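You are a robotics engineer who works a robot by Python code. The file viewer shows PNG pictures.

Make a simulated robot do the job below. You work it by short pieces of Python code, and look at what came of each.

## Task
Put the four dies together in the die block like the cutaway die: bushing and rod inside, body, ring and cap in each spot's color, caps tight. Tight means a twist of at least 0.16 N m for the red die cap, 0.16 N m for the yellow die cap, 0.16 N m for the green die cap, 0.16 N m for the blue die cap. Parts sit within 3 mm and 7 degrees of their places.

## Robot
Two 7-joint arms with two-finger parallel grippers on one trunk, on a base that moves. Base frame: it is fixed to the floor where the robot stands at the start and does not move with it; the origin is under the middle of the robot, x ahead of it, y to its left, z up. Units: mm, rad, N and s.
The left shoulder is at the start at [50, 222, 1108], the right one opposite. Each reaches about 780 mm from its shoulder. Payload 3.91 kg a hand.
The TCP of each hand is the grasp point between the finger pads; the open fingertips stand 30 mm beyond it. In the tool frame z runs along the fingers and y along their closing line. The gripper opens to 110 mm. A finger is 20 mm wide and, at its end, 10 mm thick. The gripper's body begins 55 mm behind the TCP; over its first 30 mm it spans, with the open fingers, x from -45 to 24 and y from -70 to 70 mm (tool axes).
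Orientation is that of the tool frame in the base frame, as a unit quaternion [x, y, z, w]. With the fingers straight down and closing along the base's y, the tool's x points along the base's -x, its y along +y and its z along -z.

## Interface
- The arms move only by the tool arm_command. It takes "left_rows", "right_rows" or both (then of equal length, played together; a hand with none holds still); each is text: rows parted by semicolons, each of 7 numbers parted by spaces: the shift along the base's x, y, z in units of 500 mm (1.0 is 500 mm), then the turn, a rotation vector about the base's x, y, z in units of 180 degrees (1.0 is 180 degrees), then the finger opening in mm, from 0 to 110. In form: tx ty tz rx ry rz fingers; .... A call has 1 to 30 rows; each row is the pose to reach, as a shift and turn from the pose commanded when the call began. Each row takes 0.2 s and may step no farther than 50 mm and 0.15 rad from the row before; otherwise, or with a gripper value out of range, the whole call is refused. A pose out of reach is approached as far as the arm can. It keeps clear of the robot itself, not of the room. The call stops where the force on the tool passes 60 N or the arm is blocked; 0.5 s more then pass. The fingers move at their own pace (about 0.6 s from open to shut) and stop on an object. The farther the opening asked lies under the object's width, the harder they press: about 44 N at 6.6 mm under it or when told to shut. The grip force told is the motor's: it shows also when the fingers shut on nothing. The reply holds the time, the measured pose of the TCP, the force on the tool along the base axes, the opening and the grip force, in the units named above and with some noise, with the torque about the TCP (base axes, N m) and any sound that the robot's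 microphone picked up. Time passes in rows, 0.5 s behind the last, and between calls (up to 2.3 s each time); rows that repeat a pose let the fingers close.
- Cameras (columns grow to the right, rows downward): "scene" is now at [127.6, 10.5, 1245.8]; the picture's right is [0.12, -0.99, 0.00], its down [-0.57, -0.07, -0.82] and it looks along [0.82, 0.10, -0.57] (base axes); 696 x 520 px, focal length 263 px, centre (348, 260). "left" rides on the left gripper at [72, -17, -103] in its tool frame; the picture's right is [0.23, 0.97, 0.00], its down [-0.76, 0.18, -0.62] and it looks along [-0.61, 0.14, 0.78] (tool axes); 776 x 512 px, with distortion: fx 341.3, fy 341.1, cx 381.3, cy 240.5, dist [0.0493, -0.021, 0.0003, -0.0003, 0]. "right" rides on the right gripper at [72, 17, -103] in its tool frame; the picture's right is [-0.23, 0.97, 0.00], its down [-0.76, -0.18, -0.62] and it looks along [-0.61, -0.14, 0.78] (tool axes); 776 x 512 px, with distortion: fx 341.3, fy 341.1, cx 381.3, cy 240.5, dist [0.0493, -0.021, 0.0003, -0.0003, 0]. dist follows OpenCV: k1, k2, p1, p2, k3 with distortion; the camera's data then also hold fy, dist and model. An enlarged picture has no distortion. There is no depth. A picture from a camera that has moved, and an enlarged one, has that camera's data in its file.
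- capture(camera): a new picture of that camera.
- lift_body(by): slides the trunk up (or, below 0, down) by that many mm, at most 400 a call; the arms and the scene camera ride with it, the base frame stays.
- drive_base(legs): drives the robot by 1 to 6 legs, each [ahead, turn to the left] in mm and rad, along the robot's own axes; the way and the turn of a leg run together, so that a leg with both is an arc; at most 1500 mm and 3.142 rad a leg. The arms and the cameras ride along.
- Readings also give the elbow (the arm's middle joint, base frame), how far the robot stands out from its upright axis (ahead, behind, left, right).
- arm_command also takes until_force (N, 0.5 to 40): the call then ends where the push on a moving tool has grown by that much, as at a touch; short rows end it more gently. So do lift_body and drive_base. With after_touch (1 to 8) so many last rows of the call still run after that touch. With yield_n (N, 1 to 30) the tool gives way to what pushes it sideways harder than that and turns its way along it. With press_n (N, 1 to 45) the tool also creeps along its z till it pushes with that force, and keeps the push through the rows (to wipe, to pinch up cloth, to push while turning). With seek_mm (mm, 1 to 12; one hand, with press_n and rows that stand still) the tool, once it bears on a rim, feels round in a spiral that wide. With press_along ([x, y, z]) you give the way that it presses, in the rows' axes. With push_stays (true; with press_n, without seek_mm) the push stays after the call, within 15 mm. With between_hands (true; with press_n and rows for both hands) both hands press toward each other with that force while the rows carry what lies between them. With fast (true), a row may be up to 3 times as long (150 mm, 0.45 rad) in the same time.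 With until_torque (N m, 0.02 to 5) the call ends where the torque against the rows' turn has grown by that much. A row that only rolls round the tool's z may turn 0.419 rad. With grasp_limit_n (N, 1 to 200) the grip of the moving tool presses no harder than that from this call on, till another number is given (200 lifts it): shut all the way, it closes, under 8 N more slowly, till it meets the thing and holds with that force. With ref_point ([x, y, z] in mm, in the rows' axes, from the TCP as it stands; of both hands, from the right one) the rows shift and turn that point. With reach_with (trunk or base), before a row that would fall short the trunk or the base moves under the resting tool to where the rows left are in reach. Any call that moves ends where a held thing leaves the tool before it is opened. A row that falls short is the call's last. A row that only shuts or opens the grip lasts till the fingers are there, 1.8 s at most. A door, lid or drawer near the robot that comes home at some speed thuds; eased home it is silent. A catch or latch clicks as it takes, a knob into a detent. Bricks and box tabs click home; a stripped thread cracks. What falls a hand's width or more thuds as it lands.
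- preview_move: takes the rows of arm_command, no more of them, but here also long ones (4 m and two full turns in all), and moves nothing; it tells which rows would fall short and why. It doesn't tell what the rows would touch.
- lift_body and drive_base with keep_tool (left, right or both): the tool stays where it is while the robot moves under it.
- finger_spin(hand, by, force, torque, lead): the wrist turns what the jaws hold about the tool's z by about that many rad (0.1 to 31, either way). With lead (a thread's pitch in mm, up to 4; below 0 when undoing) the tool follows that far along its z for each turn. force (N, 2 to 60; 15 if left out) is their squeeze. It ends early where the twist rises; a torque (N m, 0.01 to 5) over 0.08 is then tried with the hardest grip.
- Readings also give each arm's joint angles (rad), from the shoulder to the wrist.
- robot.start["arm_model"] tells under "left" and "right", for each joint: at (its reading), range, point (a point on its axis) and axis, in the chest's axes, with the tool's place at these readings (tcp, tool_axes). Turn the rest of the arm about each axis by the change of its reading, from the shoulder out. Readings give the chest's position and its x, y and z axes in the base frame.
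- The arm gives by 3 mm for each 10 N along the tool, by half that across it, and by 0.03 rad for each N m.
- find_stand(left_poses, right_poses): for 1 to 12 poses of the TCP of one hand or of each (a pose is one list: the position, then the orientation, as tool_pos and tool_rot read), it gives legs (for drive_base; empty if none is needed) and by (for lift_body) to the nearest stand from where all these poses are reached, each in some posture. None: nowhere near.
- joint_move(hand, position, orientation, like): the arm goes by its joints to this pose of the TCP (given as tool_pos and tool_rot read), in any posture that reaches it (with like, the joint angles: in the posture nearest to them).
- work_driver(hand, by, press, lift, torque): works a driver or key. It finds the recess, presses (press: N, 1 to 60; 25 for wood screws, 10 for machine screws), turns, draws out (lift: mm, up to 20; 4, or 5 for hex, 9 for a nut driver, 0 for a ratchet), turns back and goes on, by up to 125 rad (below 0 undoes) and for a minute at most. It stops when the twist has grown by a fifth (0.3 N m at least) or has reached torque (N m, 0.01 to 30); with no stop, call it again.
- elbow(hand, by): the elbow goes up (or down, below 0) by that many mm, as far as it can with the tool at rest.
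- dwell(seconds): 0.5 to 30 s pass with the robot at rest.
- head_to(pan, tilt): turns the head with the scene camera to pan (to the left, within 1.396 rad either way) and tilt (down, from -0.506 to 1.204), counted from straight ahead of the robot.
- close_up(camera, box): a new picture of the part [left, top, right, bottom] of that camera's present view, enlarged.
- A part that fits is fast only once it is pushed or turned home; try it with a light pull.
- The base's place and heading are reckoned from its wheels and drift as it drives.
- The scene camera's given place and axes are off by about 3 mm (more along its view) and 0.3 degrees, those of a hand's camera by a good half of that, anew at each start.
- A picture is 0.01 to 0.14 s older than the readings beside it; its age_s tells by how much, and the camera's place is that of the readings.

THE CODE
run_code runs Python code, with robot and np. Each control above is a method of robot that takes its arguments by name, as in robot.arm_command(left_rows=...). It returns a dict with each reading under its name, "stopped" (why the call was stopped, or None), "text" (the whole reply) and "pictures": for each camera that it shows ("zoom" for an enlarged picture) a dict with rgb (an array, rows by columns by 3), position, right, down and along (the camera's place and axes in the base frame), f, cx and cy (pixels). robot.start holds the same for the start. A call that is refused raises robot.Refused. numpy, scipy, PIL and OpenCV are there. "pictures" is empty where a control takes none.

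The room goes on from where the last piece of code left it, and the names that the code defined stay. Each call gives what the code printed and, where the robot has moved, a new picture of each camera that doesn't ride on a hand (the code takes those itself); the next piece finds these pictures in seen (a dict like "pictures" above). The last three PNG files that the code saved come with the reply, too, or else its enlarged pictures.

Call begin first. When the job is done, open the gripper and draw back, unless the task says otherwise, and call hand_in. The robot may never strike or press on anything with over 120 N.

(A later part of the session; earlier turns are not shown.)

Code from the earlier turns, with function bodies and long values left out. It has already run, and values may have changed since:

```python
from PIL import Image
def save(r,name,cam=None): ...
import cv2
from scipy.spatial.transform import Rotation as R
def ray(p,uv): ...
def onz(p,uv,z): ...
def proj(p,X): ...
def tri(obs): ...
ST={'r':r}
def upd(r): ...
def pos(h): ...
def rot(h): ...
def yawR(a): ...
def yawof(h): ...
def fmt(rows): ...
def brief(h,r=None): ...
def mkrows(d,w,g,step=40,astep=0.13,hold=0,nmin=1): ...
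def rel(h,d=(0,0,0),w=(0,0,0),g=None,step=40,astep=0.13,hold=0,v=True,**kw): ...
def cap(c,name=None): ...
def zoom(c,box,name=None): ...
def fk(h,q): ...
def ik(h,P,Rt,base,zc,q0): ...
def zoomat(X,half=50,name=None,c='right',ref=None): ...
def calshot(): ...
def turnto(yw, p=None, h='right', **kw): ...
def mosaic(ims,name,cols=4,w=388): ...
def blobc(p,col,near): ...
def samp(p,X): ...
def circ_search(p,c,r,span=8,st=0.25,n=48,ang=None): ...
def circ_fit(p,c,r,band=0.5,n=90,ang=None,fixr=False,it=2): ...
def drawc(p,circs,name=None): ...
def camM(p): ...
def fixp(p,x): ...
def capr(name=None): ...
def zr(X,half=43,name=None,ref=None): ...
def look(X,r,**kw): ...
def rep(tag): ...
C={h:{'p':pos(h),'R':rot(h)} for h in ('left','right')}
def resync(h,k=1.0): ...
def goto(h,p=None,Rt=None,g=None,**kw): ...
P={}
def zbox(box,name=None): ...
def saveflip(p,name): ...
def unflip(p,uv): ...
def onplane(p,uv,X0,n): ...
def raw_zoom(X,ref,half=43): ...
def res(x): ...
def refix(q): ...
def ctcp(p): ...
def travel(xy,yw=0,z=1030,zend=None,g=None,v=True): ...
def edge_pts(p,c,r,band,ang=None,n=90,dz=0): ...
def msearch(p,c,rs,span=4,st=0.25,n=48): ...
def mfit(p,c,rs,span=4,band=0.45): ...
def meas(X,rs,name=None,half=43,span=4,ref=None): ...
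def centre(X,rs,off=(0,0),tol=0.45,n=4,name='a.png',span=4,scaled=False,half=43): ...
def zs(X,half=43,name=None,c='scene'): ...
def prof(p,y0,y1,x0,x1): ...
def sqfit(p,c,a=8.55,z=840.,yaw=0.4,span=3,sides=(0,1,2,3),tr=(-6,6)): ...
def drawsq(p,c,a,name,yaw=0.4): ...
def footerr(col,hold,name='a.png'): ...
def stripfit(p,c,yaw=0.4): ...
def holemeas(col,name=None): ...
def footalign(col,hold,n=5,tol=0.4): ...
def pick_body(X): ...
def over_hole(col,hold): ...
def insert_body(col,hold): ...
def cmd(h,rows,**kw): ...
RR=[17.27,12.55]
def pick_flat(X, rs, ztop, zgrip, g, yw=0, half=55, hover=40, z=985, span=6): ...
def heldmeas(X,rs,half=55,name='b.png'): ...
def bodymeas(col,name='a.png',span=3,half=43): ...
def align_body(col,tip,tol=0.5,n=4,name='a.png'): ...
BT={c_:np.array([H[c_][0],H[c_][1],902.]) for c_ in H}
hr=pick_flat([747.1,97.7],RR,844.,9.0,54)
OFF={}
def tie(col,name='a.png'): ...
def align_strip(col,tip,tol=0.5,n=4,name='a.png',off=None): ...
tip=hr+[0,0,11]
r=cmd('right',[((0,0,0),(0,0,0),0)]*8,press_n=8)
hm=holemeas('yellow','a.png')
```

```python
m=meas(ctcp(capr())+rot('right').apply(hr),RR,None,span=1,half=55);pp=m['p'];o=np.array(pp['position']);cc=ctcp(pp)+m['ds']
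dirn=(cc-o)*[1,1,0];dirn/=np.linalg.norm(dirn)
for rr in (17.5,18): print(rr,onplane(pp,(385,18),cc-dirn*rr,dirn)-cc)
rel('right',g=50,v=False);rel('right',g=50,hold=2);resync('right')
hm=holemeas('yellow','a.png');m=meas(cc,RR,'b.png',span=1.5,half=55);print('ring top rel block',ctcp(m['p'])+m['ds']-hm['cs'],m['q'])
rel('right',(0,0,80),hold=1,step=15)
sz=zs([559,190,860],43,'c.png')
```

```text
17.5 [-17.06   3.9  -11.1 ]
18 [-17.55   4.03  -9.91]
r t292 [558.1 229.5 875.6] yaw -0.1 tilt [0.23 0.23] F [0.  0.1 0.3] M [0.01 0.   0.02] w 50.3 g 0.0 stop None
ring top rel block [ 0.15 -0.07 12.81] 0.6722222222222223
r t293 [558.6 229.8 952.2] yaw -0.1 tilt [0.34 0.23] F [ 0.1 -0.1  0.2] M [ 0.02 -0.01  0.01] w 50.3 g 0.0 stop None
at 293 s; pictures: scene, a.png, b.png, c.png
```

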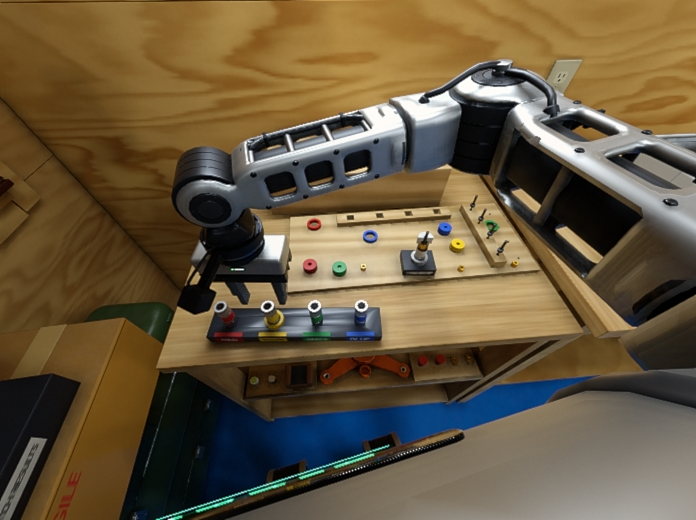

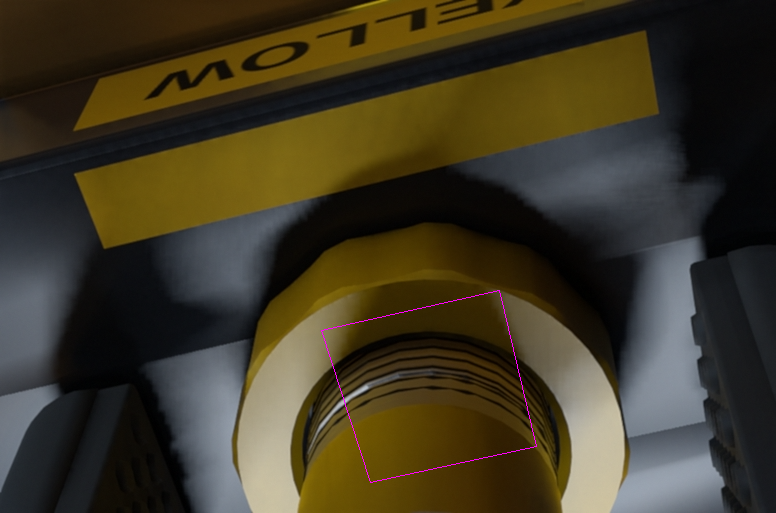

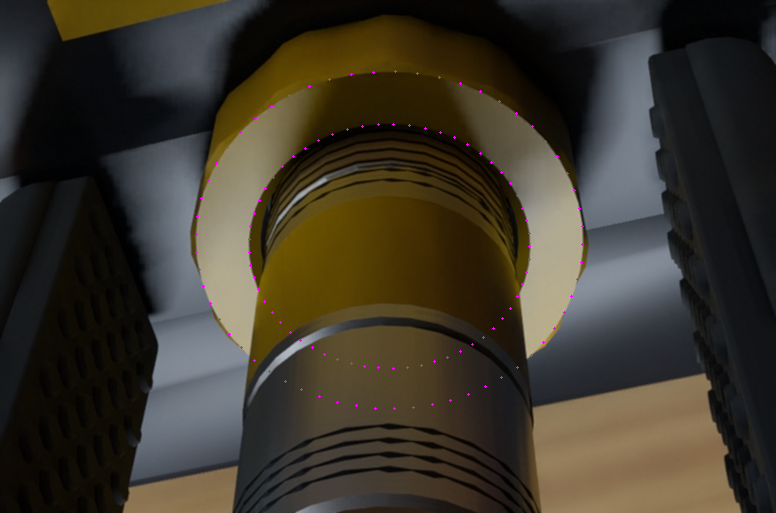

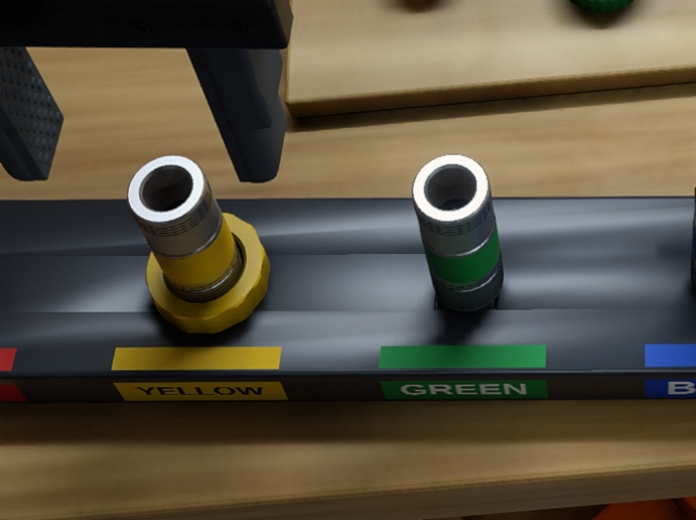

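```python
resync('left')
goto('left',(460,500,1150),yawR(80),hold=1);la=cap('left','a.png')
goto('left',(520,470,1100),yawR(110),hold=1);lb=cap('left','b.png');print(ST['r']['left_joint angles'],ST['r']['left_elbow'])
```

```text
l t295 [ 459.   500.4 1149.6] yaw 80.0 tilt [0.01 0.16] F [-0.1  0.5  0.5] M [-0.01  0.01 -0.01] w 110.0 g 0.1 stop None
l t297 [ 518.7  469.6 1099.4] yaw 109.8 tilt [-0.15  0.39] F [0.2 0.1 0.7] M [0.01 0.01 0.02] w 110.0 g 0.1 stop None
[2.314, 1.14, -2.11, 1.997, -1.248, 1.595, -0.7] [260.5, 598.1, 1279.5]
at 297 s; pictures: scene, a.png, b.png
```

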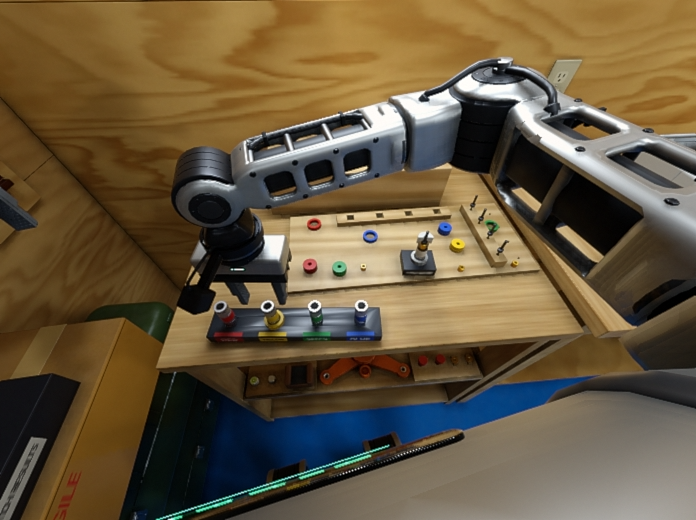

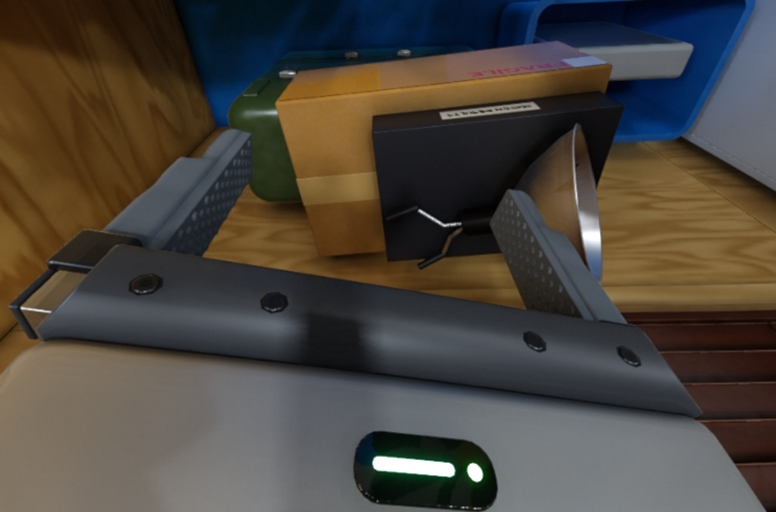

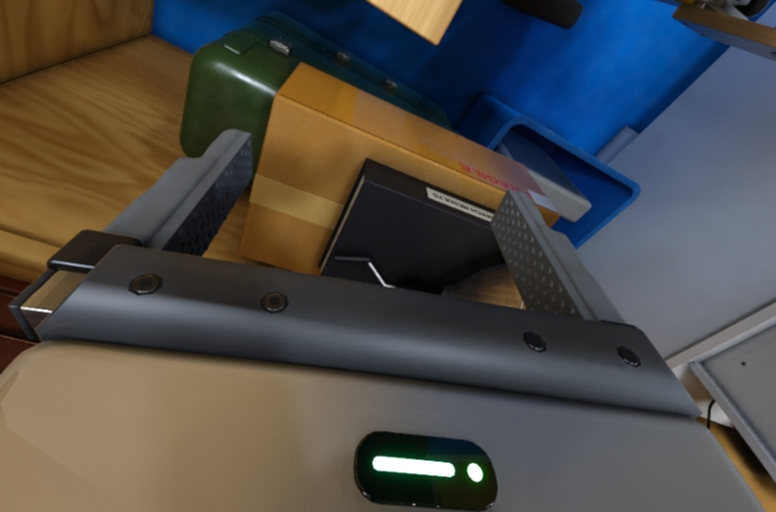

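```python
print('box',*tri([(la,(277,101)),(lb,(275,97))]),'folder',*tri([(la,(373,131)),(lb,(364,172))]),'clamp',*tri([(la,(418,209)),(lb,(369,260))]),'boxback',*tri([(la,(319,255)),(lb,(238,256))]))
print('table corner',onz(lb,(438,45),820))
goto('left',(520,480,1080),yawR(190),v=False);goto('left',(520,480,1080),yawR(265))
print(ST['r']['left_joint angles'],ST['r']['left_elbow'])
RO=R.from_euler('x',-45,degrees=True)*yawR(265)
print(RO.apply([0,0,1]))
d=np.array([530,475,915])-C['left']['p'];w=(RO*C['left']['R'].inv()).as_rotvec()
print(robot.preview_move(left_rows=fmt(mkrows(d,w,110)))['text'])
```

```text
box [597.63 581.53 765.21] [2.57, 2.57] folder [463.11 599.39 794.2 ] [1.92, 1.92] clamp [393.   696.55 834.83] [0.84, 0.84] boxback [552.36 839.81 785.95] [1.43, 1.43]
table corner [478.8  428.86 820.  ]
l t302 [ 519.1  479.9 1079.7] yaw -95.1 tilt [-0.23  0.25] F [ 0.9  0.4 -0.3] M [ 0.    0.03 -0.03] w 110.0 g 0.1 stop None
[2.278, 1.169, -2.128, 1.997, -1.297, 1.566, 1.979] [259.2, 603.7, 1269.5]
[ 0.   -0.71 -0.71]
every row is in reach
at 302 s; pictures: scene
```

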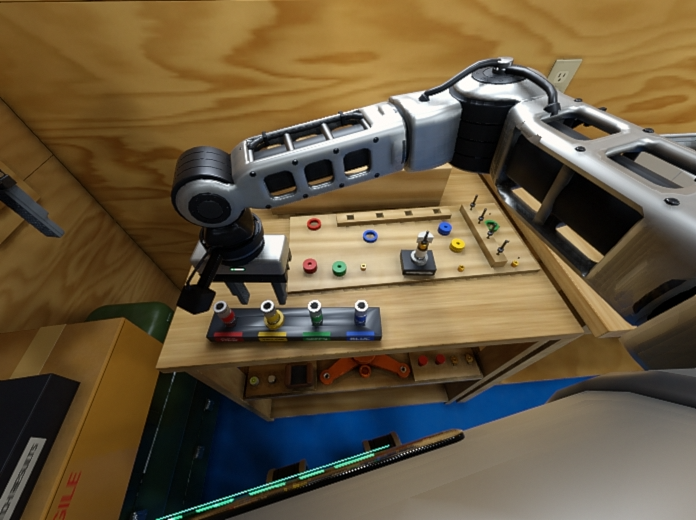

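```python
goto('left',(560,480,1010),RO,until_force=None) if False else goto('left',(560,480,1010),RO)
print(ST['r']['left_joint angles'],ST['r']['left_elbow'])
if ST['r']['left_elbow'][2]>1150:
    goto('left',(600,480,905),RO,hold=2);print(ST['r']['left_joint angles'],ST['r']['left_elbow'])
lc=cap('left','a.png')
def zl(X,half=43,name=None):
    p=zs(X,half,None,c='left')
    if name: Image.fromarray(p['rgb'][::-1,::-1].copy()).save(name)
    return p
lz=zl([558,230,860],43,'b.png')
```

```text
l t304 [ 561.3  479.1 1011.6] yaw -93.8 tilt [ -0.05 -40.36] F [-0.4 -1.2 -0.5] M [ 0.02  0.04 -0.02] w 110.0 g 0.1 stop None
[1.836, 1.168, -2.077, 1.504, -0.644, 1.363, 1.328] [279.9, 605.4, 1216.1]
l t305 [600.8 480.5 904.2] yaw -93.4 tilt [  0.09 -40.49] F [ 0.6  0.8 -0.6] M [ 0.02 -0.01 -0.01] w 110.0 g 0.1 stop None
[1.504, 0.939, -2.047, 1.187, -0.555, 1.248, 1.089] [345.5, 585.9, 1175.3]
at 305 s; pictures: scene, a.png, b.png
```

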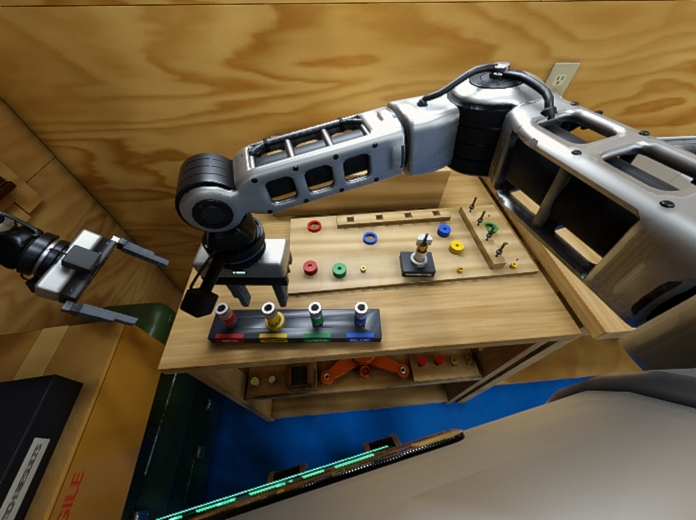

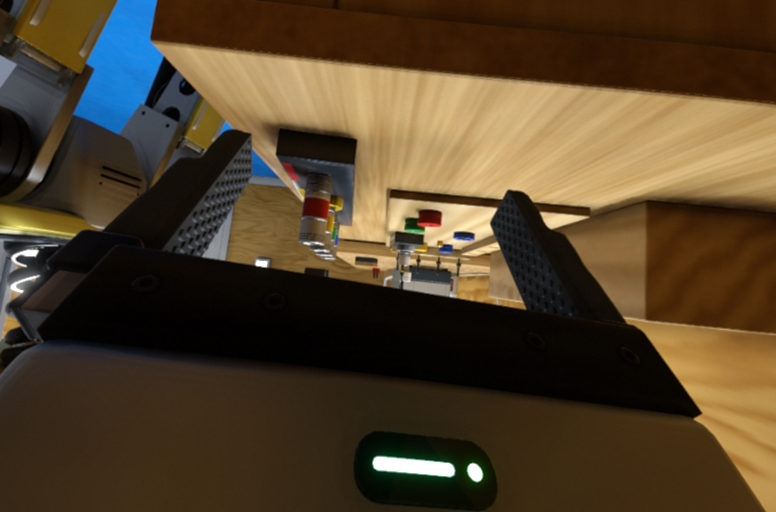

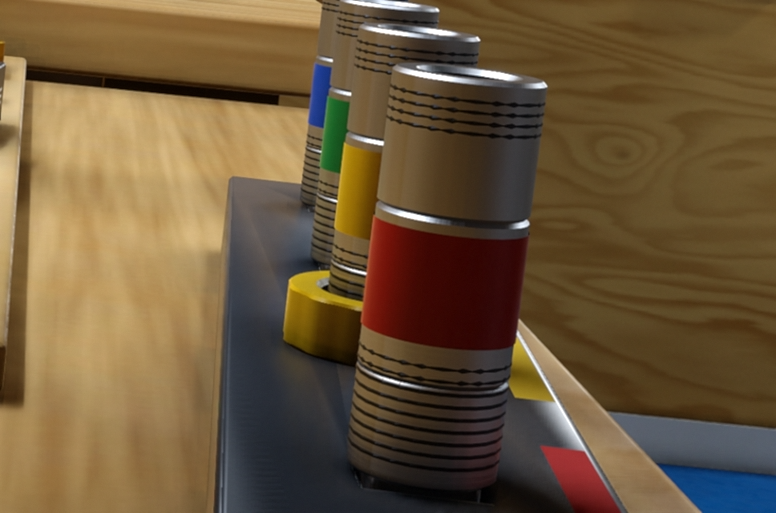

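```python
RO2=R.from_euler('z',20,degrees=True)*R.from_euler('x',-48,degrees=True)*yawR(262)
goto('left',(480,470,895),RO2,hold=2,step=25);print(ST['r']['left_joint angles'],ST['r']['left_elbow'])
lc=cap('left','a.png');print(lc['position'])
lz=zl([558,230,860],43,'b.png')
```

```text
l t307 [479.2 469.5 896.1] yaw -75.5 tilt [ 14.51 -39.95] F [-0.3 -0.6 -0.1] M [-0.04  0.03  0.  ] w 110.0 g 0.1 stop None
[1.501, 1.473, -2.1, 1.794, -0.677, 0.867, 1.225] [190.0, 609.3, 1183.7]
[431.6 586.5 910.9]
at 307 s; pictures: scene, a.png, b.png
```

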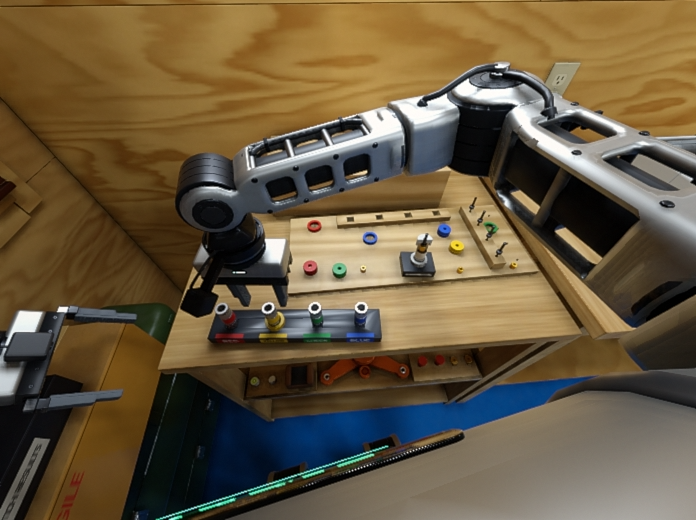

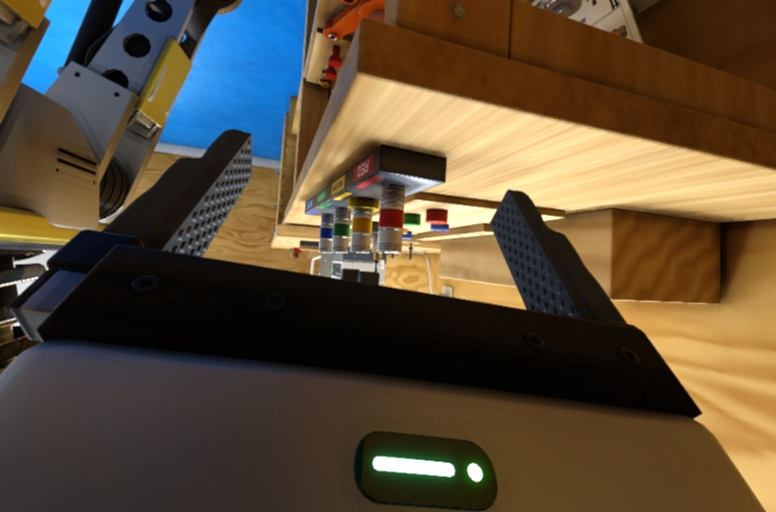

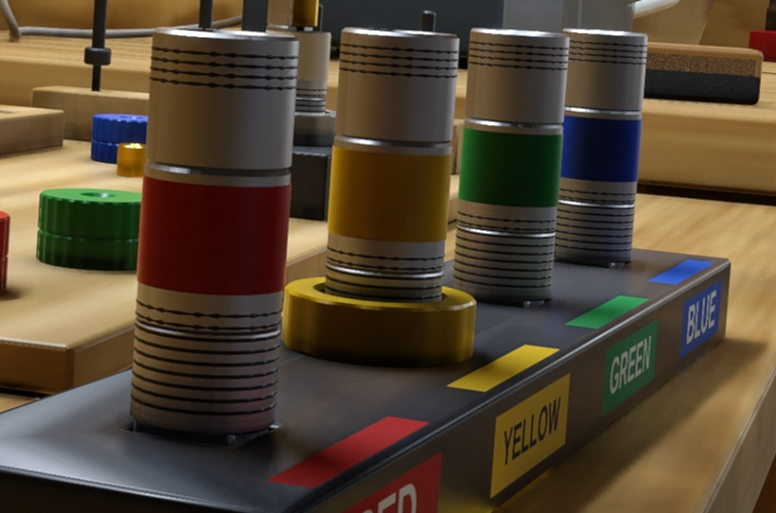

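```python
o=np.array(lz['position'])
def lmeas(p,col,uv,rr):
    cc=np.array([BT[col][0],BT[col][1],0]);o=np.array(p['position']);dn=(cc-o)*[1,1,0];dn/=np.linalg.norm(dn)
    X=onplane(p,unflip(p,uv),cc-dn*rr,dn);return np.array([(X-cc)@np.cross(dn,[0,0,1]),X[2]])
for nm,col,uv,rr in [('ytop','yellow',(399,31),0),('ring top front','yellow',(379,311),17.5),('ring bot front','yellow',(378,366),17.8),('ringL top','yellow',(285,286),0),('ringL bot','yellow',(283,341),0),('ringR top','yellow',(476,301),0),('ringR bot','yellow',(473,352),0),('rtop','red',(226,34),0),('r shoulder front','red',(203,434),11),('r hole corner','red',(231,447),13)]:
    print(nm,lmeas(lz,col,uv,rr))
for uv in [(447,387),(558,347),(268,481),(428,421)]:
    print(onplane(lz,unflip(lz,uv),[558.3-(27.9 if uv[0] in (558,428) else 20.9),0,0],[1,0,0]))
im=lz['rgb'][::-1,::-1][250:400,260:500].astype(float);Image.fromarray(cv2.resize(np.clip(255*(im/255)**0.55,0,255).astype('uint8'),None,fx=4,fy=4,interpolation=cv2.INTER_CUBIC)).save('a.png')
```

```text
ytop [ -0.42 901.73]
ring top front [ -0.55 852.17]
ring bot front [ -0.06 842.34]
ringL top [-18.43 852.71]
ringL bot [-18.13 842.32]
ringR top [ 17.28 852.55]
ringR bot [ 17.4  842.95]
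rtop [ -0.2  901.42]
r shoulder front [  0.13 843.49]
r hole corner [  4.28 842.3 ]
[537.4  252.81 841.64]
[530.4  206.58 842.87]
[537.4  330.75 841.24]
[530.4  283.48 842.19]
at 307 s; pictures: a.png
```

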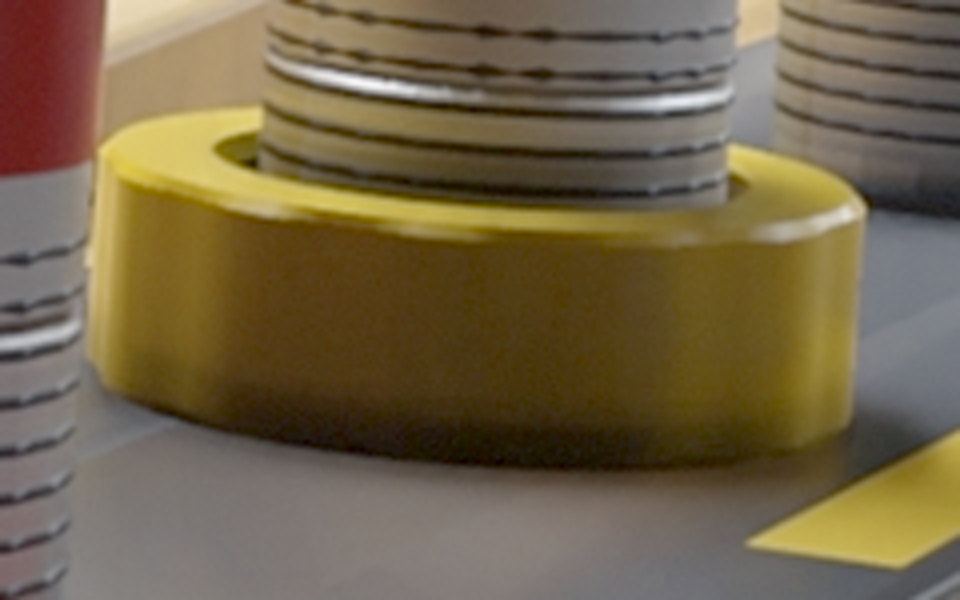

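```python
def place_ring(col,hr):
    travel(BT[col],0,z=992,zend=992,v=False)
    tie(col);tip=hr+[0,0,11]
    e=align_strip(col,tip,n=1)
    rel('right',(e[0],e[1],e[2]+3),hold=2,step=20,v=False)
    e=align_strip(col,tip)
    r=rel('right',(e[0]*.5,e[1]*.5,-15),step=1.5,until_force=5)
    for i in range(6):
        hm=holemeas(col,'a.png');d=hm['t']+hm['Mt']@tip-hm['cs'];print('  ring at',d)
        if d[2]<2.8: break
        if d[2]>57: return False
        e=OFF[col][:2]*0.5-d[:2];e=np.clip(e,-0.8,0.8)
        dz=min(d[2]+2.5,44)
        r=rel('right',(e[0],e[1],-dz),step=max(1.0,dz/22),until_force=6)
    else: return False
    r=cmd('right',[((0,0,0),(0,0,0),0)]*5,press_n=6);brief('right')
    rel('right',g=48,v=False);rel('right',g=48,hold=1,v=False);resync('right')
    rel('right',(0,0,85),hold=1,step=15)
    zl([558,230,865],43,'c.png')
    return True
hr=pick_flat(P['ring_r'][:2]+[1,-1],RR,844.,9.0,54);print(ST['r']['right_joint angles'])
print(place_ring('red',hr))
```

```text
c [822.49 178.73 844.  ] k 0.9991 q 0.89 err [0.55 1.36] dz -68.1 tilt [-0.3  -0.32]
  c [822.25 179.05 844.  ] k 0.9988 q 0.89 err [0.63 0.5 ] dz -67.9 tilt [-0.26 -0.33]
  c [822.93 178.76 844.  ] k 0.9996 q 0.86 err [0.32 0.19] dz -36.1 tilt [-0.13 -0.12]
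r t313 [823.6 178.1 876.7] yaw 0.0 tilt [-0.23 -0.11] F [0.6 0.3 0.1] M [-0.02  0.04 -0.05] w 53.9 g 0.1 stop None
before grip [  1.01   0.98 -32.65]
r t315 [823.5 178.4 876.6] yaw 0.0 tilt [-0.23 -0.11] F [0.3 0.3 0.3] M [-0.03 -0.01 -0.02] w 0.2 g 31.7 stop None
r t316 [822.4 177.9 937.5] yaw 0.0 tilt [-0.23 -0.11] F [ 0.6 -0.1  0.1] M [ 0.   -0.02 -0.01] w 0.2 g 31.6 stop None
hold [-3.13 -1.51 33.23] q 0.12
[1.454, -0.04, -1.613, 0.497, 1.548, -1.454, 0.794]
  tie red [-0.04  0.21 60.91] q 0.64 w 25.22
  err [ -2.56   1.17 -46.92] w 25.22 tilt [-0.21 -0.24]
  err [-0.5   0.14 -1.8 ] w 25.12 tilt [-0.22 -0.17]
r t324 [553.5 312.4 933.5] yaw 0.0 tilt [-0.23 -0.23] F [ 0.7 -0.3 -0.7] M [-0.01 -0.03 -0.01] w 0.2 g 31.6 stop None
  ring at [-0.38 -0.21 47.98]
r t325 [553.8 312.7 931.8] yaw 0.0 tilt [-0.23 -0.23] F [-1.4 -1.   1.3] M [ 0.    0.   -0.02] w 0.2 g 32.1 stop stopped in row 3 (right hand): the force on the tool changed by as much as was asked; the commanded pose now lies on the row's line, as far along as the tool got
  ring at [-0.57  0.06 46.94]
r t326 [553.8 312.7 931.8] yaw 0.0 tilt [-0.23 -0.23] F [-0.1 -0.9  0.7] M [-0.03 -0.01  0.04] w 0.2 g 31.4 stop stopped in row 3 (right hand): the force on the tool changed by as much as was asked; the commanded pose now lies on the row's line, as far along as the tool got
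  ring at [-0.55  0.14 47.05]
r t327 [553.8 312.8 931.8] yaw 0.0 tilt [-0.23 -0.23] F [-0.6  0.1  0.8] M [ 0.01 -0.01 -0.01] w 0.2 g 31.6 stop stopped in row 3 (right hand): the force on the tool changed by as much as was asked; the commanded pose now lies on the row's line, as far along as the tool got
  ring at [-0.56  0.21 46.92]
r t328 [553.8 312.9 931.8] yaw 0.0 tilt [-0.23 -0.23] F [ 0.  -0.4  1.3] M [ 0.    0.02 -0.01] w 0.2 g 31.5 stop stopped in row 3 (right hand): the force on the tool changed by as much as was asked; the commanded pose now lies on the row's line, as far along as the tool got
  ring at [-0.61  0.32 47.05]
r t329 [553.7 313.  931.8] yaw 0.0 tilt [-0.11 -0.11] F [-0.4 -0.5  0.4] M [-0.02  0.02  0.  ] w 0.2 g 31.6 stop stopped in row 3 (right hand): the force on the tool changed by as much as was asked; the commanded pose now lies on the row's line, as far along as the tool got
  ring at [-0.55  0.45 46.84]
r t330 [553.5 313.  931.8] yaw 0.0 tilt [-0.11 -0.11] F [0.6 0.  0.2] M [-0.02 -0.01  0.02] w 0.2 g 31.3 stop stopped in row 3 (right hand): the force on the tool changed by as much as was asked; the commanded pose now lies on the row's line, as far along as the tool got
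False
at 330 s; pictures: scene, b.png, a.png
```

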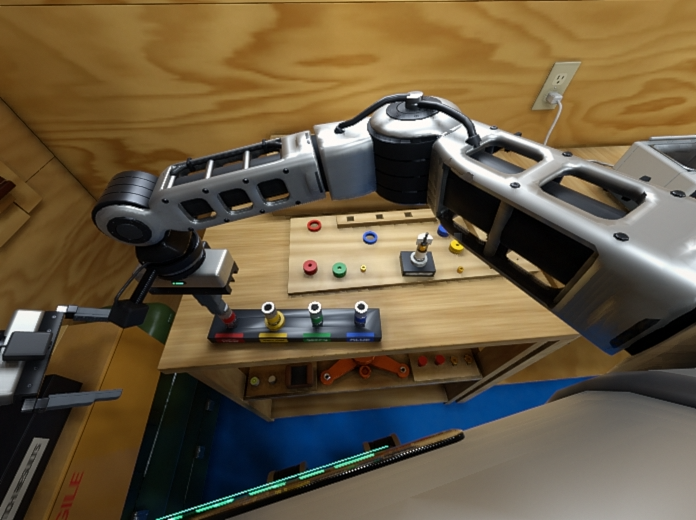

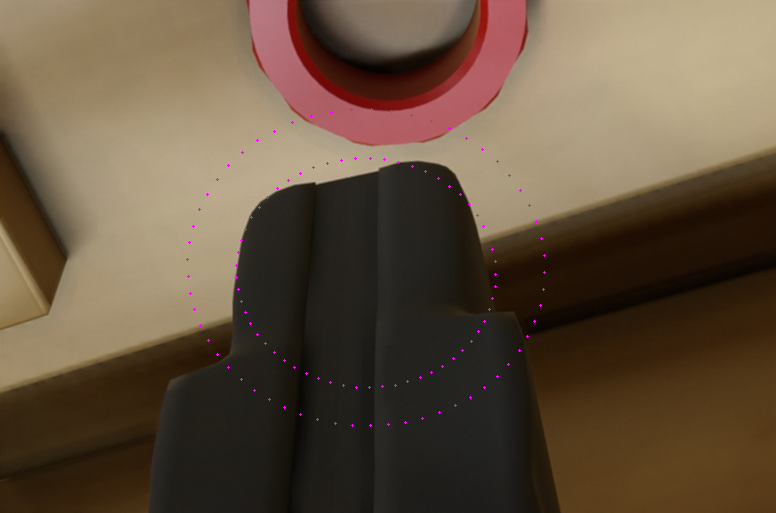

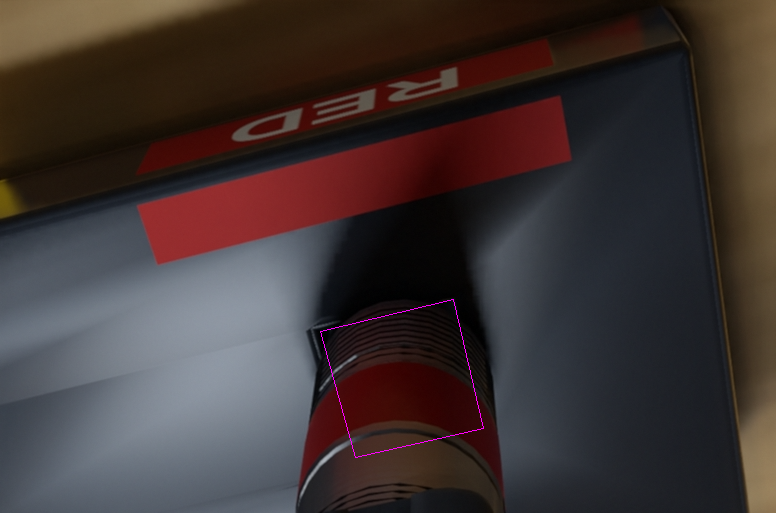

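```python
rel('right',(0,0,55),hold=1,step=15);rel('right',g=54,hold=1,v=False)
tie('red');print(ST['r']['chest position'])
for zc in (1190,1160,1130,1100):
    q,e=ik('right',(823,179,864),yawR(0),(229,87.5,0.255),zc,[1.45,0,-1.6,0.6,1.5,-1.45,0.8]);q2,e2=ik('right',(560,70,1000),yawR(0),(229,87.5,0.255),zc,[1.8,0.57,-1.76,2.2,1.7,-1.4,1.9]);print(zc,q,round(e,1),q2,round(e2,1))
r=upd(robot.lift_body(by=1135-ST['r']['chest position'][2],keep_tool='both'));resync('right');resync('left');print(r['text'])
zl([558,230,865],43,'c.png');
```

```text
r t332 [552.  310.3 988.2] yaw 0.0 tilt [-0.11 -0.11] F [-0.1 -0.7 -0.2] M [0.01 0.   0.  ] w 0.2 g 31.9 stop None
  tie red [-0.16  0.14 61.14] q 0.75 w 25.09
[227.5, 86.5, 1195.7]
1190 [ 1.3  -0.17 -1.3   0.23  1.2  -1.38  0.65] 0.5 [ 1.76  0.64 -1.76  2.24  1.64 -1.42  1.83] 0.0
1160 [ 1.35 -0.07 -1.41  0.43  1.32 -1.44  0.76] 0.1 [ 1.85  0.65 -1.74  2.23  1.75 -1.43  1.81] 0.0
1130 [ 1.41 -0.03 -1.47  0.52  1.4  -1.48  0.81] 0.0 [ 1.94  0.65 -1.72  2.21  1.85 -1.46  1.78] 0.0
1100 [ 1.47 -0.   -1.51  0.58  1.46 -1.52  0.83] 0.0 [ 2.01  0.65 -1.69  2.18  1.94 -1.49  1.75] 0.0
time: 334.2
left_tool_pos: [479.7, 469.7, 897.3]
left_tool_rot: [0.577, 0.709, -0.209, 0.348]
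left_ft_force: [0.0, 0.1, -0.7]
left_moment: [0.0, -0.01, 0.03]
left_gripper_width: 110.0
left_grasp_force: 0.1
left_joint angles: [1.587, 1.576, -1.976, 1.894, -0.782, 1.007, 1.426]
left_elbow: [161.8, 606.1, 1131.1]
right_tool_pos: [552.0, 310.3, 988.6]
right_tool_rot: [0.0, 1.0, -0.001, -0.001]
right_ft_force: [0.5, 0.1, -0.1]
right_moment: [0.01, 0.0, 0.0]
right_gripper_width: 54.4
right_grasp_force: 0.1
right_joint angles: [1.674, -0.176, -1.546, 1.347, 1.669, -1.6, 1.78]
right_elbow: [592.3, 26.9, 1166.1]
trunk travel left (down, up): [-377.0, 106.0]
robot x, y, heading: [229.7, 88.2, 0.255]
stands out: [418.0, 293.0, 576.0, 293.0]
chest position: [228.8, 86.7, 1137.6]
chest axes: [[0.9683, 0.25, 0.0], [-0.25, 0.9683, 0.0], [0.0, 0.0, 1.0]]
head pan, tilt: [-0.25, 0.899]
stops so far: 1
at 334 s; pictures: scene, a.png, c.png
```

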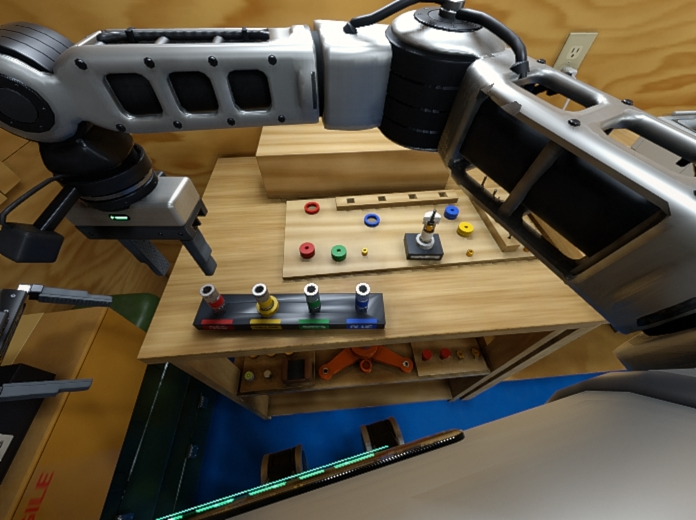

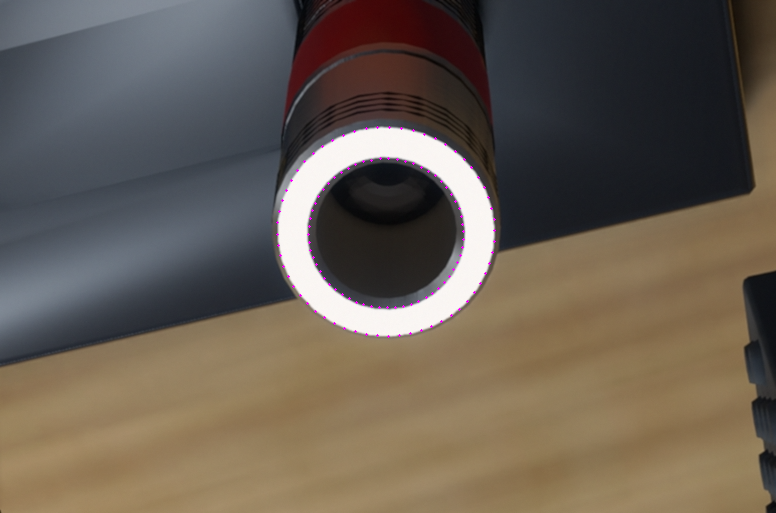

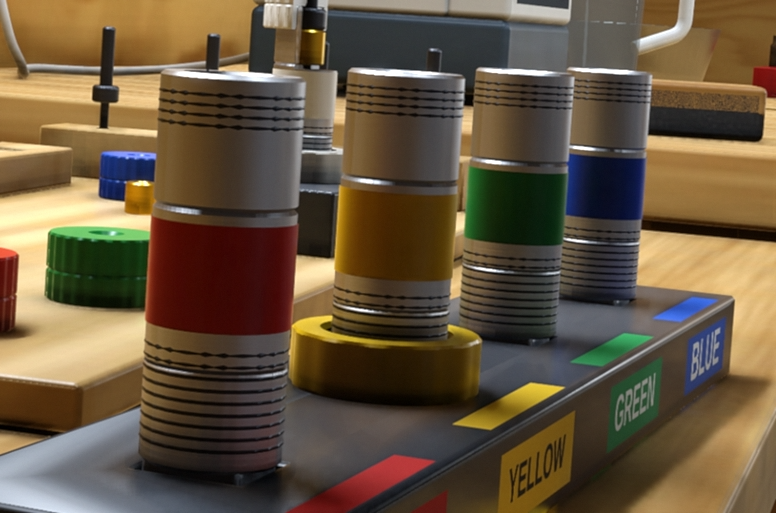

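```python
upd(robot.elbow(hand='left',by=40));resync('left');print(ST['r']['left_elbow'])
def pick_flat(X,rs,ztop,zgrip,g,wid,yw=0,half=55,hover=40,z=985,span=6,lift=45):
    travel(X,yw,z=z,g=g);goto('right',(X[0],X[1],ztop+30+hover),yawR(yw),hold=2,v=False)
    m=centre([X[0],X[1],ztop],rs,scaled=True,tol=1.0,span=span,n=2,half=half)
    rel('right',(m['e'][0],m['e'][1],m['ds'][2]+30+6),step=15,hold=2,until_force=5,v=False)
    m=centre(m['c'],rs,span=2,scaled=True,tol=0.6,n=3,half=half)
    r=rel('right',(0,0,m['ds'][2]+30-zgrip),step=4,hold=1,until_force=4)
    assert not r['stopped']
    m=meas(m['c'],rs,'a.png',half=half,span=2);print('before grip',m['ds'],'q %.2f'%m['q'])
    assert abs(m['ds'][2]+30-zgrip)<1.5 and np.abs(m['ds'][:2]).max()<1.6,'not in place'
    rel('right',g=0,v=False); r=rel('right',g=0,hold=1)
    assert abs(r['right_gripper_width']-wid)<2.0,'width'
    rel('right',(0,0,15),step=5,v=False)
    r=rel('right',(0,0,lift),hold=2)
    assert abs(r['right_gripper_width']-wid)<2.0,'width'
    return heldmeas(C['right']['p']+m['ds'],rs,half)
hr=pick_flat([822.7,178.8],RR,844.,9.0,54,34.3);print(ST['r']['right_joint angles'],ST['r']['chest position'])
```

```text
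[175.2, 609.9, 1153.7]
  c [822.57 179.28 844.  ] k 0.9987 q 0.88 err [ 0.08 -0.65] dz -69.3 tilt [ 0.2  -0.06]
  c [823.54 177.59 844.  ] k 1.0032 q 0.85 err [0.16 0.56] dz -36.0 tilt [0.22 0.01]
r t344 [822.8 178.2 865.4] yaw 0.0 tilt [0.23 0.11] F [-0.9  0.2  0.1] M [ 0.   -0.04 -0.01] w 54.4 g 0.0 stop None
before grip [  0.97   0.38 -20.61] q 0.81
r t345 [822.7 177.9 865.7] yaw 0.1 tilt [0.23 0.11] F [-0.5  0.5 -0.3] M [-0.02 -0.02 -0.02] w 34.6 g 44.1 stop None
r t347 [823.5 179.4 925.3] yaw 0.0 tilt [0.23 0.11] F [-0.4 -0.5 -0.2] M [-0.01  0.01 -0.03] w 34.6 g 43.7 stop None
hold [-0.91  0.11 20.66] q 0.71
[1.459, -0.014, -1.511, 0.553, 1.459, -1.506, 0.82] [228.0, 87.4, 1167.7]
at 347 s; pictures: scene, a.png, b.png
```

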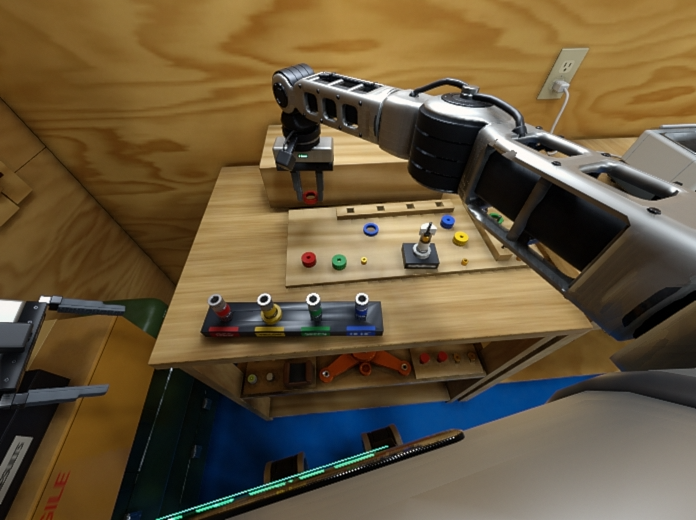

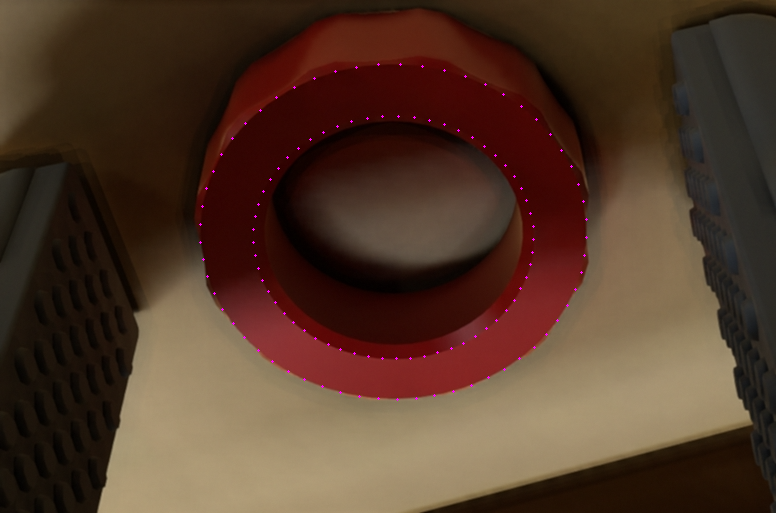

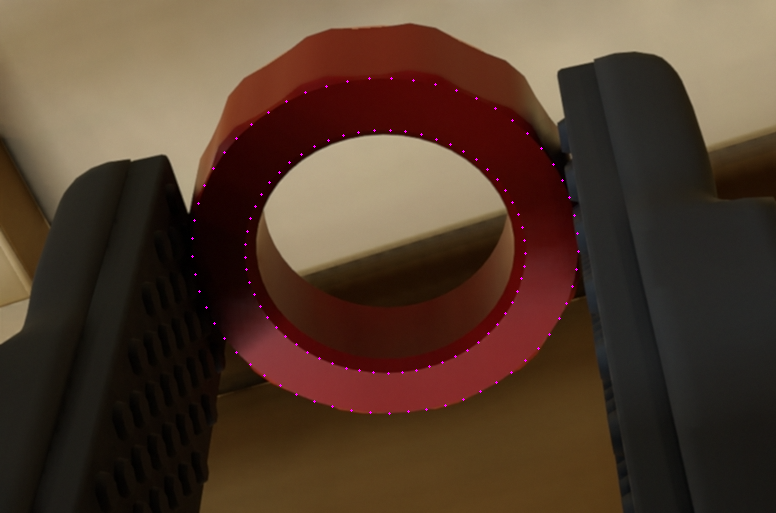

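```python
ok=place_ring('red',hr);print(ok)
if ok:
    hr=pick_flat(P['ring_b'][:2],RR,844.,9.0,54,34.3)
```

```text
tie red [-0.28  0.26 61.48] q 0.66 w 25.16
  err [ -0.72   0.92 -58.01] w 25.15 tilt [-0.12 -0.03]
  err [ 0.26  0.11 -2.22] w 25.30 tilt [-0.14 -0.04]
r t354 [556.9 309.8 922.6] yaw -0.0 tilt [-0.11  0.  ] F [-0.2  0.3 -1.2] M [ 0.03  0.03 -0.01] w 34.6 g 44.3 stop None
  ring at [-0.16  0.36 49.28]
r t359 [556.6 310.1 877.7] yaw -0.0 tilt [-0.11  0.  ] F [-0.9 -1.2  0.3] M [-0.02 -0.02  0.  ] w 34.6 g 43.6 stop None
  ring at [-0.45 -0.33  4.87]
r t361 [556.3 310.9 874.2] yaw -0.0 tilt [-0.11  0.  ] F [0.1 0.2 1. ] M [ 0.04 -0.01  0.02] w 34.6 g 44.1 stop stopped in row 8 (right hand): the force on the tool changed by as much as was asked; the commanded pose now lies on the row's line, as far along as the tool got
  ring at [-0.14  0.12  1.98]
r t362 [556.6 311.  874.1] yaw -0.0 tilt [-0.11  0.  ] F [-2.  -1.4  7.2] M [-0.01 -0.06 -0.02] w 34.6 g 44.0 stop None
r t365 [556.8 310.2 957.1] yaw -0.0 tilt [-0.11  0.  ] F [0.4 0.  0.3] M [0.03 0.03 0.01] w 47.6 g 0.0 stop None
True
  c [782.06  39.93 844.  ] k 0.9932 q 0.93 err [ 1.14 -1.04] dz -68.7 tilt [ 0.27 -0.06]
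  c [782.28  39.6  844.  ] k 1.0081 q 0.93 err [-0.44  0.62] dz -69.2 tilt [ 0.23 -0.01]
  c [781.71  39.66 844.  ] k 1.0047 q 0.92 err [-0.15  0.52] dz -35.9 tilt [ 0.27 -0.1 ]
r t373 [782.3  39.4 863.5] yaw -0.0 tilt [ 0.11 -0.23] F [ 0.1 -0.3  0.9] M [0.01 0.   0.  ] w 53.8 g 0.1 stop None
before grip [ -0.46   0.96 -20.76] q 0.93
r t375 [782.2  39.5 863.3] yaw -0.0 tilt [ 0.11 -0.23] F [-0.2 -0.1  0. ] M [0.02 0.01 0.01] w 34.1 g 44.1 stop None
r t376 [782.8  38.5 925. ] yaw -0.0 tilt [ 0.11 -0.23] F [ 0.5  0.1 -0.3] M [-0.02 -0.02  0.03] w 34.1 g 44.5 stop None
hold [ 0.55  0.05 20.52] q 0.81
at 377 s; pictures: scene, c.png, a.png, b.png
```

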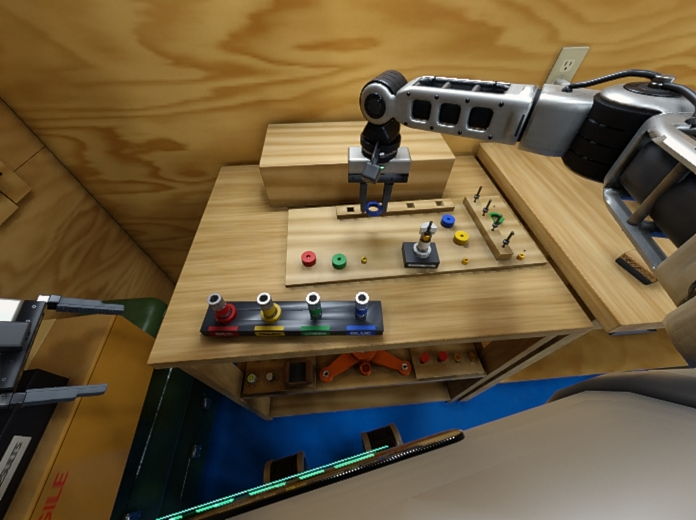

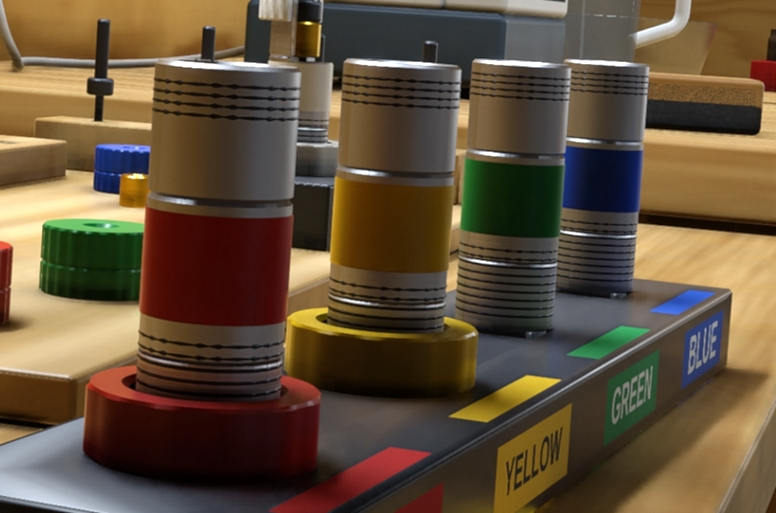

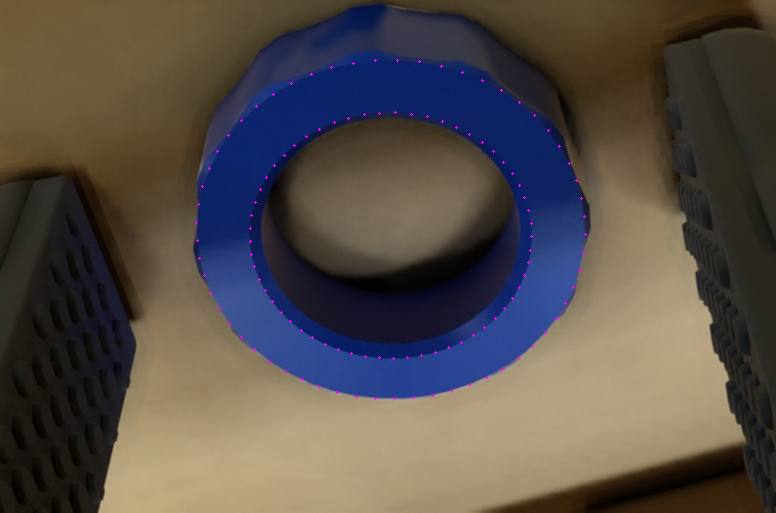

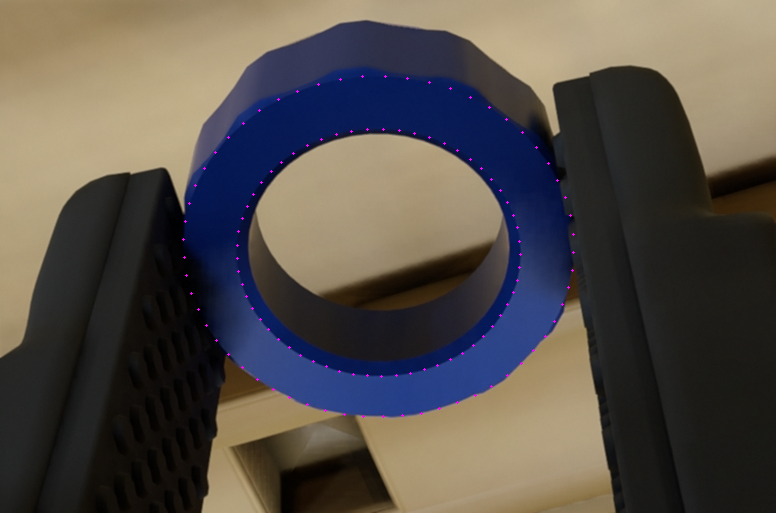

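```python
ok=place_ring('blue',hr);print(ok)
if ok:
    travel((700,-150),45,z=1010,g=54);travel(P['ring_g'][:2],96.5,z=1010,zend=945);print(ST['r']['right_joint angles'],ST['r']['right_elbow'])
    ref=capr('a.png');zr([817,-266,844],70,'b.png',ref)
```

```text
tie blue [ 0.03 -0.24 61.14] q 0.64 w 25.15
  err [ -0.82  -1.35 -59.35] w 25.15 tilt [0.1  0.46]
  err [ 1.28  0.1  -1.79] w 25.12 tilt [0.  0.3]
  err [ 0.27  0.11 -1.67] w 25.28 tilt [0.13 0.23]
r t384 [560.8  68.7 920.1] yaw -0.0 tilt [0.   0.11] F [-0.2  0.2 -0.3] M [0.03 0.   0.  ] w 34.1 g 44.2 stop None
  ring at [ 0.26 -0.88 48.53]
r t389 [560.1  70.9 877.6] yaw -0.0 tilt [0.   0.11] F [-0.7  0.   0.2] M [-0.04  0.03 -0.01] w 34.1 g 43.9 stop None
  ring at [0.18 0.61 4.56]
r t391 [560.5  69.8 874.2] yaw 0.0 tilt [0.11 0.11] F [1.  0.2 0.4] M [-0.01 -0.01  0.  ] w 34.1 g 44.0 stop stopped in row 7 (right hand): the force on the tool changed by as much as was asked; the commanded pose now lies on the row's line, as far along as the tool got
  ring at [ 0.42 -0.15  1.82]
r t392 [560.5  69.9 874.2] yaw -0.0 tilt [0.11 0.  ] F [-0.1 -0.7  5.8] M [-0.09 -0.05  0.  ] w 34.1 g 43.2 stop None
r t395 [559.8  69.7 955.8] yaw -0.1 tilt [0.   0.11] F [ 0.2 -0.2  0.8] M [-0.03 -0.02  0.  ] w 47.9 g 0.0 stop None
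True
r t401 [ 817.1 -265.7  945.4] yaw 96.5 tilt [-0.15 -0.17] F [-0.3  0.6  0.5] M [ 0.01 -0.02  0.  ] w 54.1 g 0.2 stop None
[1.363, 1.122, -1.353, 1.18, 1.473, -1.569, -1.382] [540.0, -332.1, 1135.0]
at 401 s; pictures: scene, c.png, a.png, b.png
```

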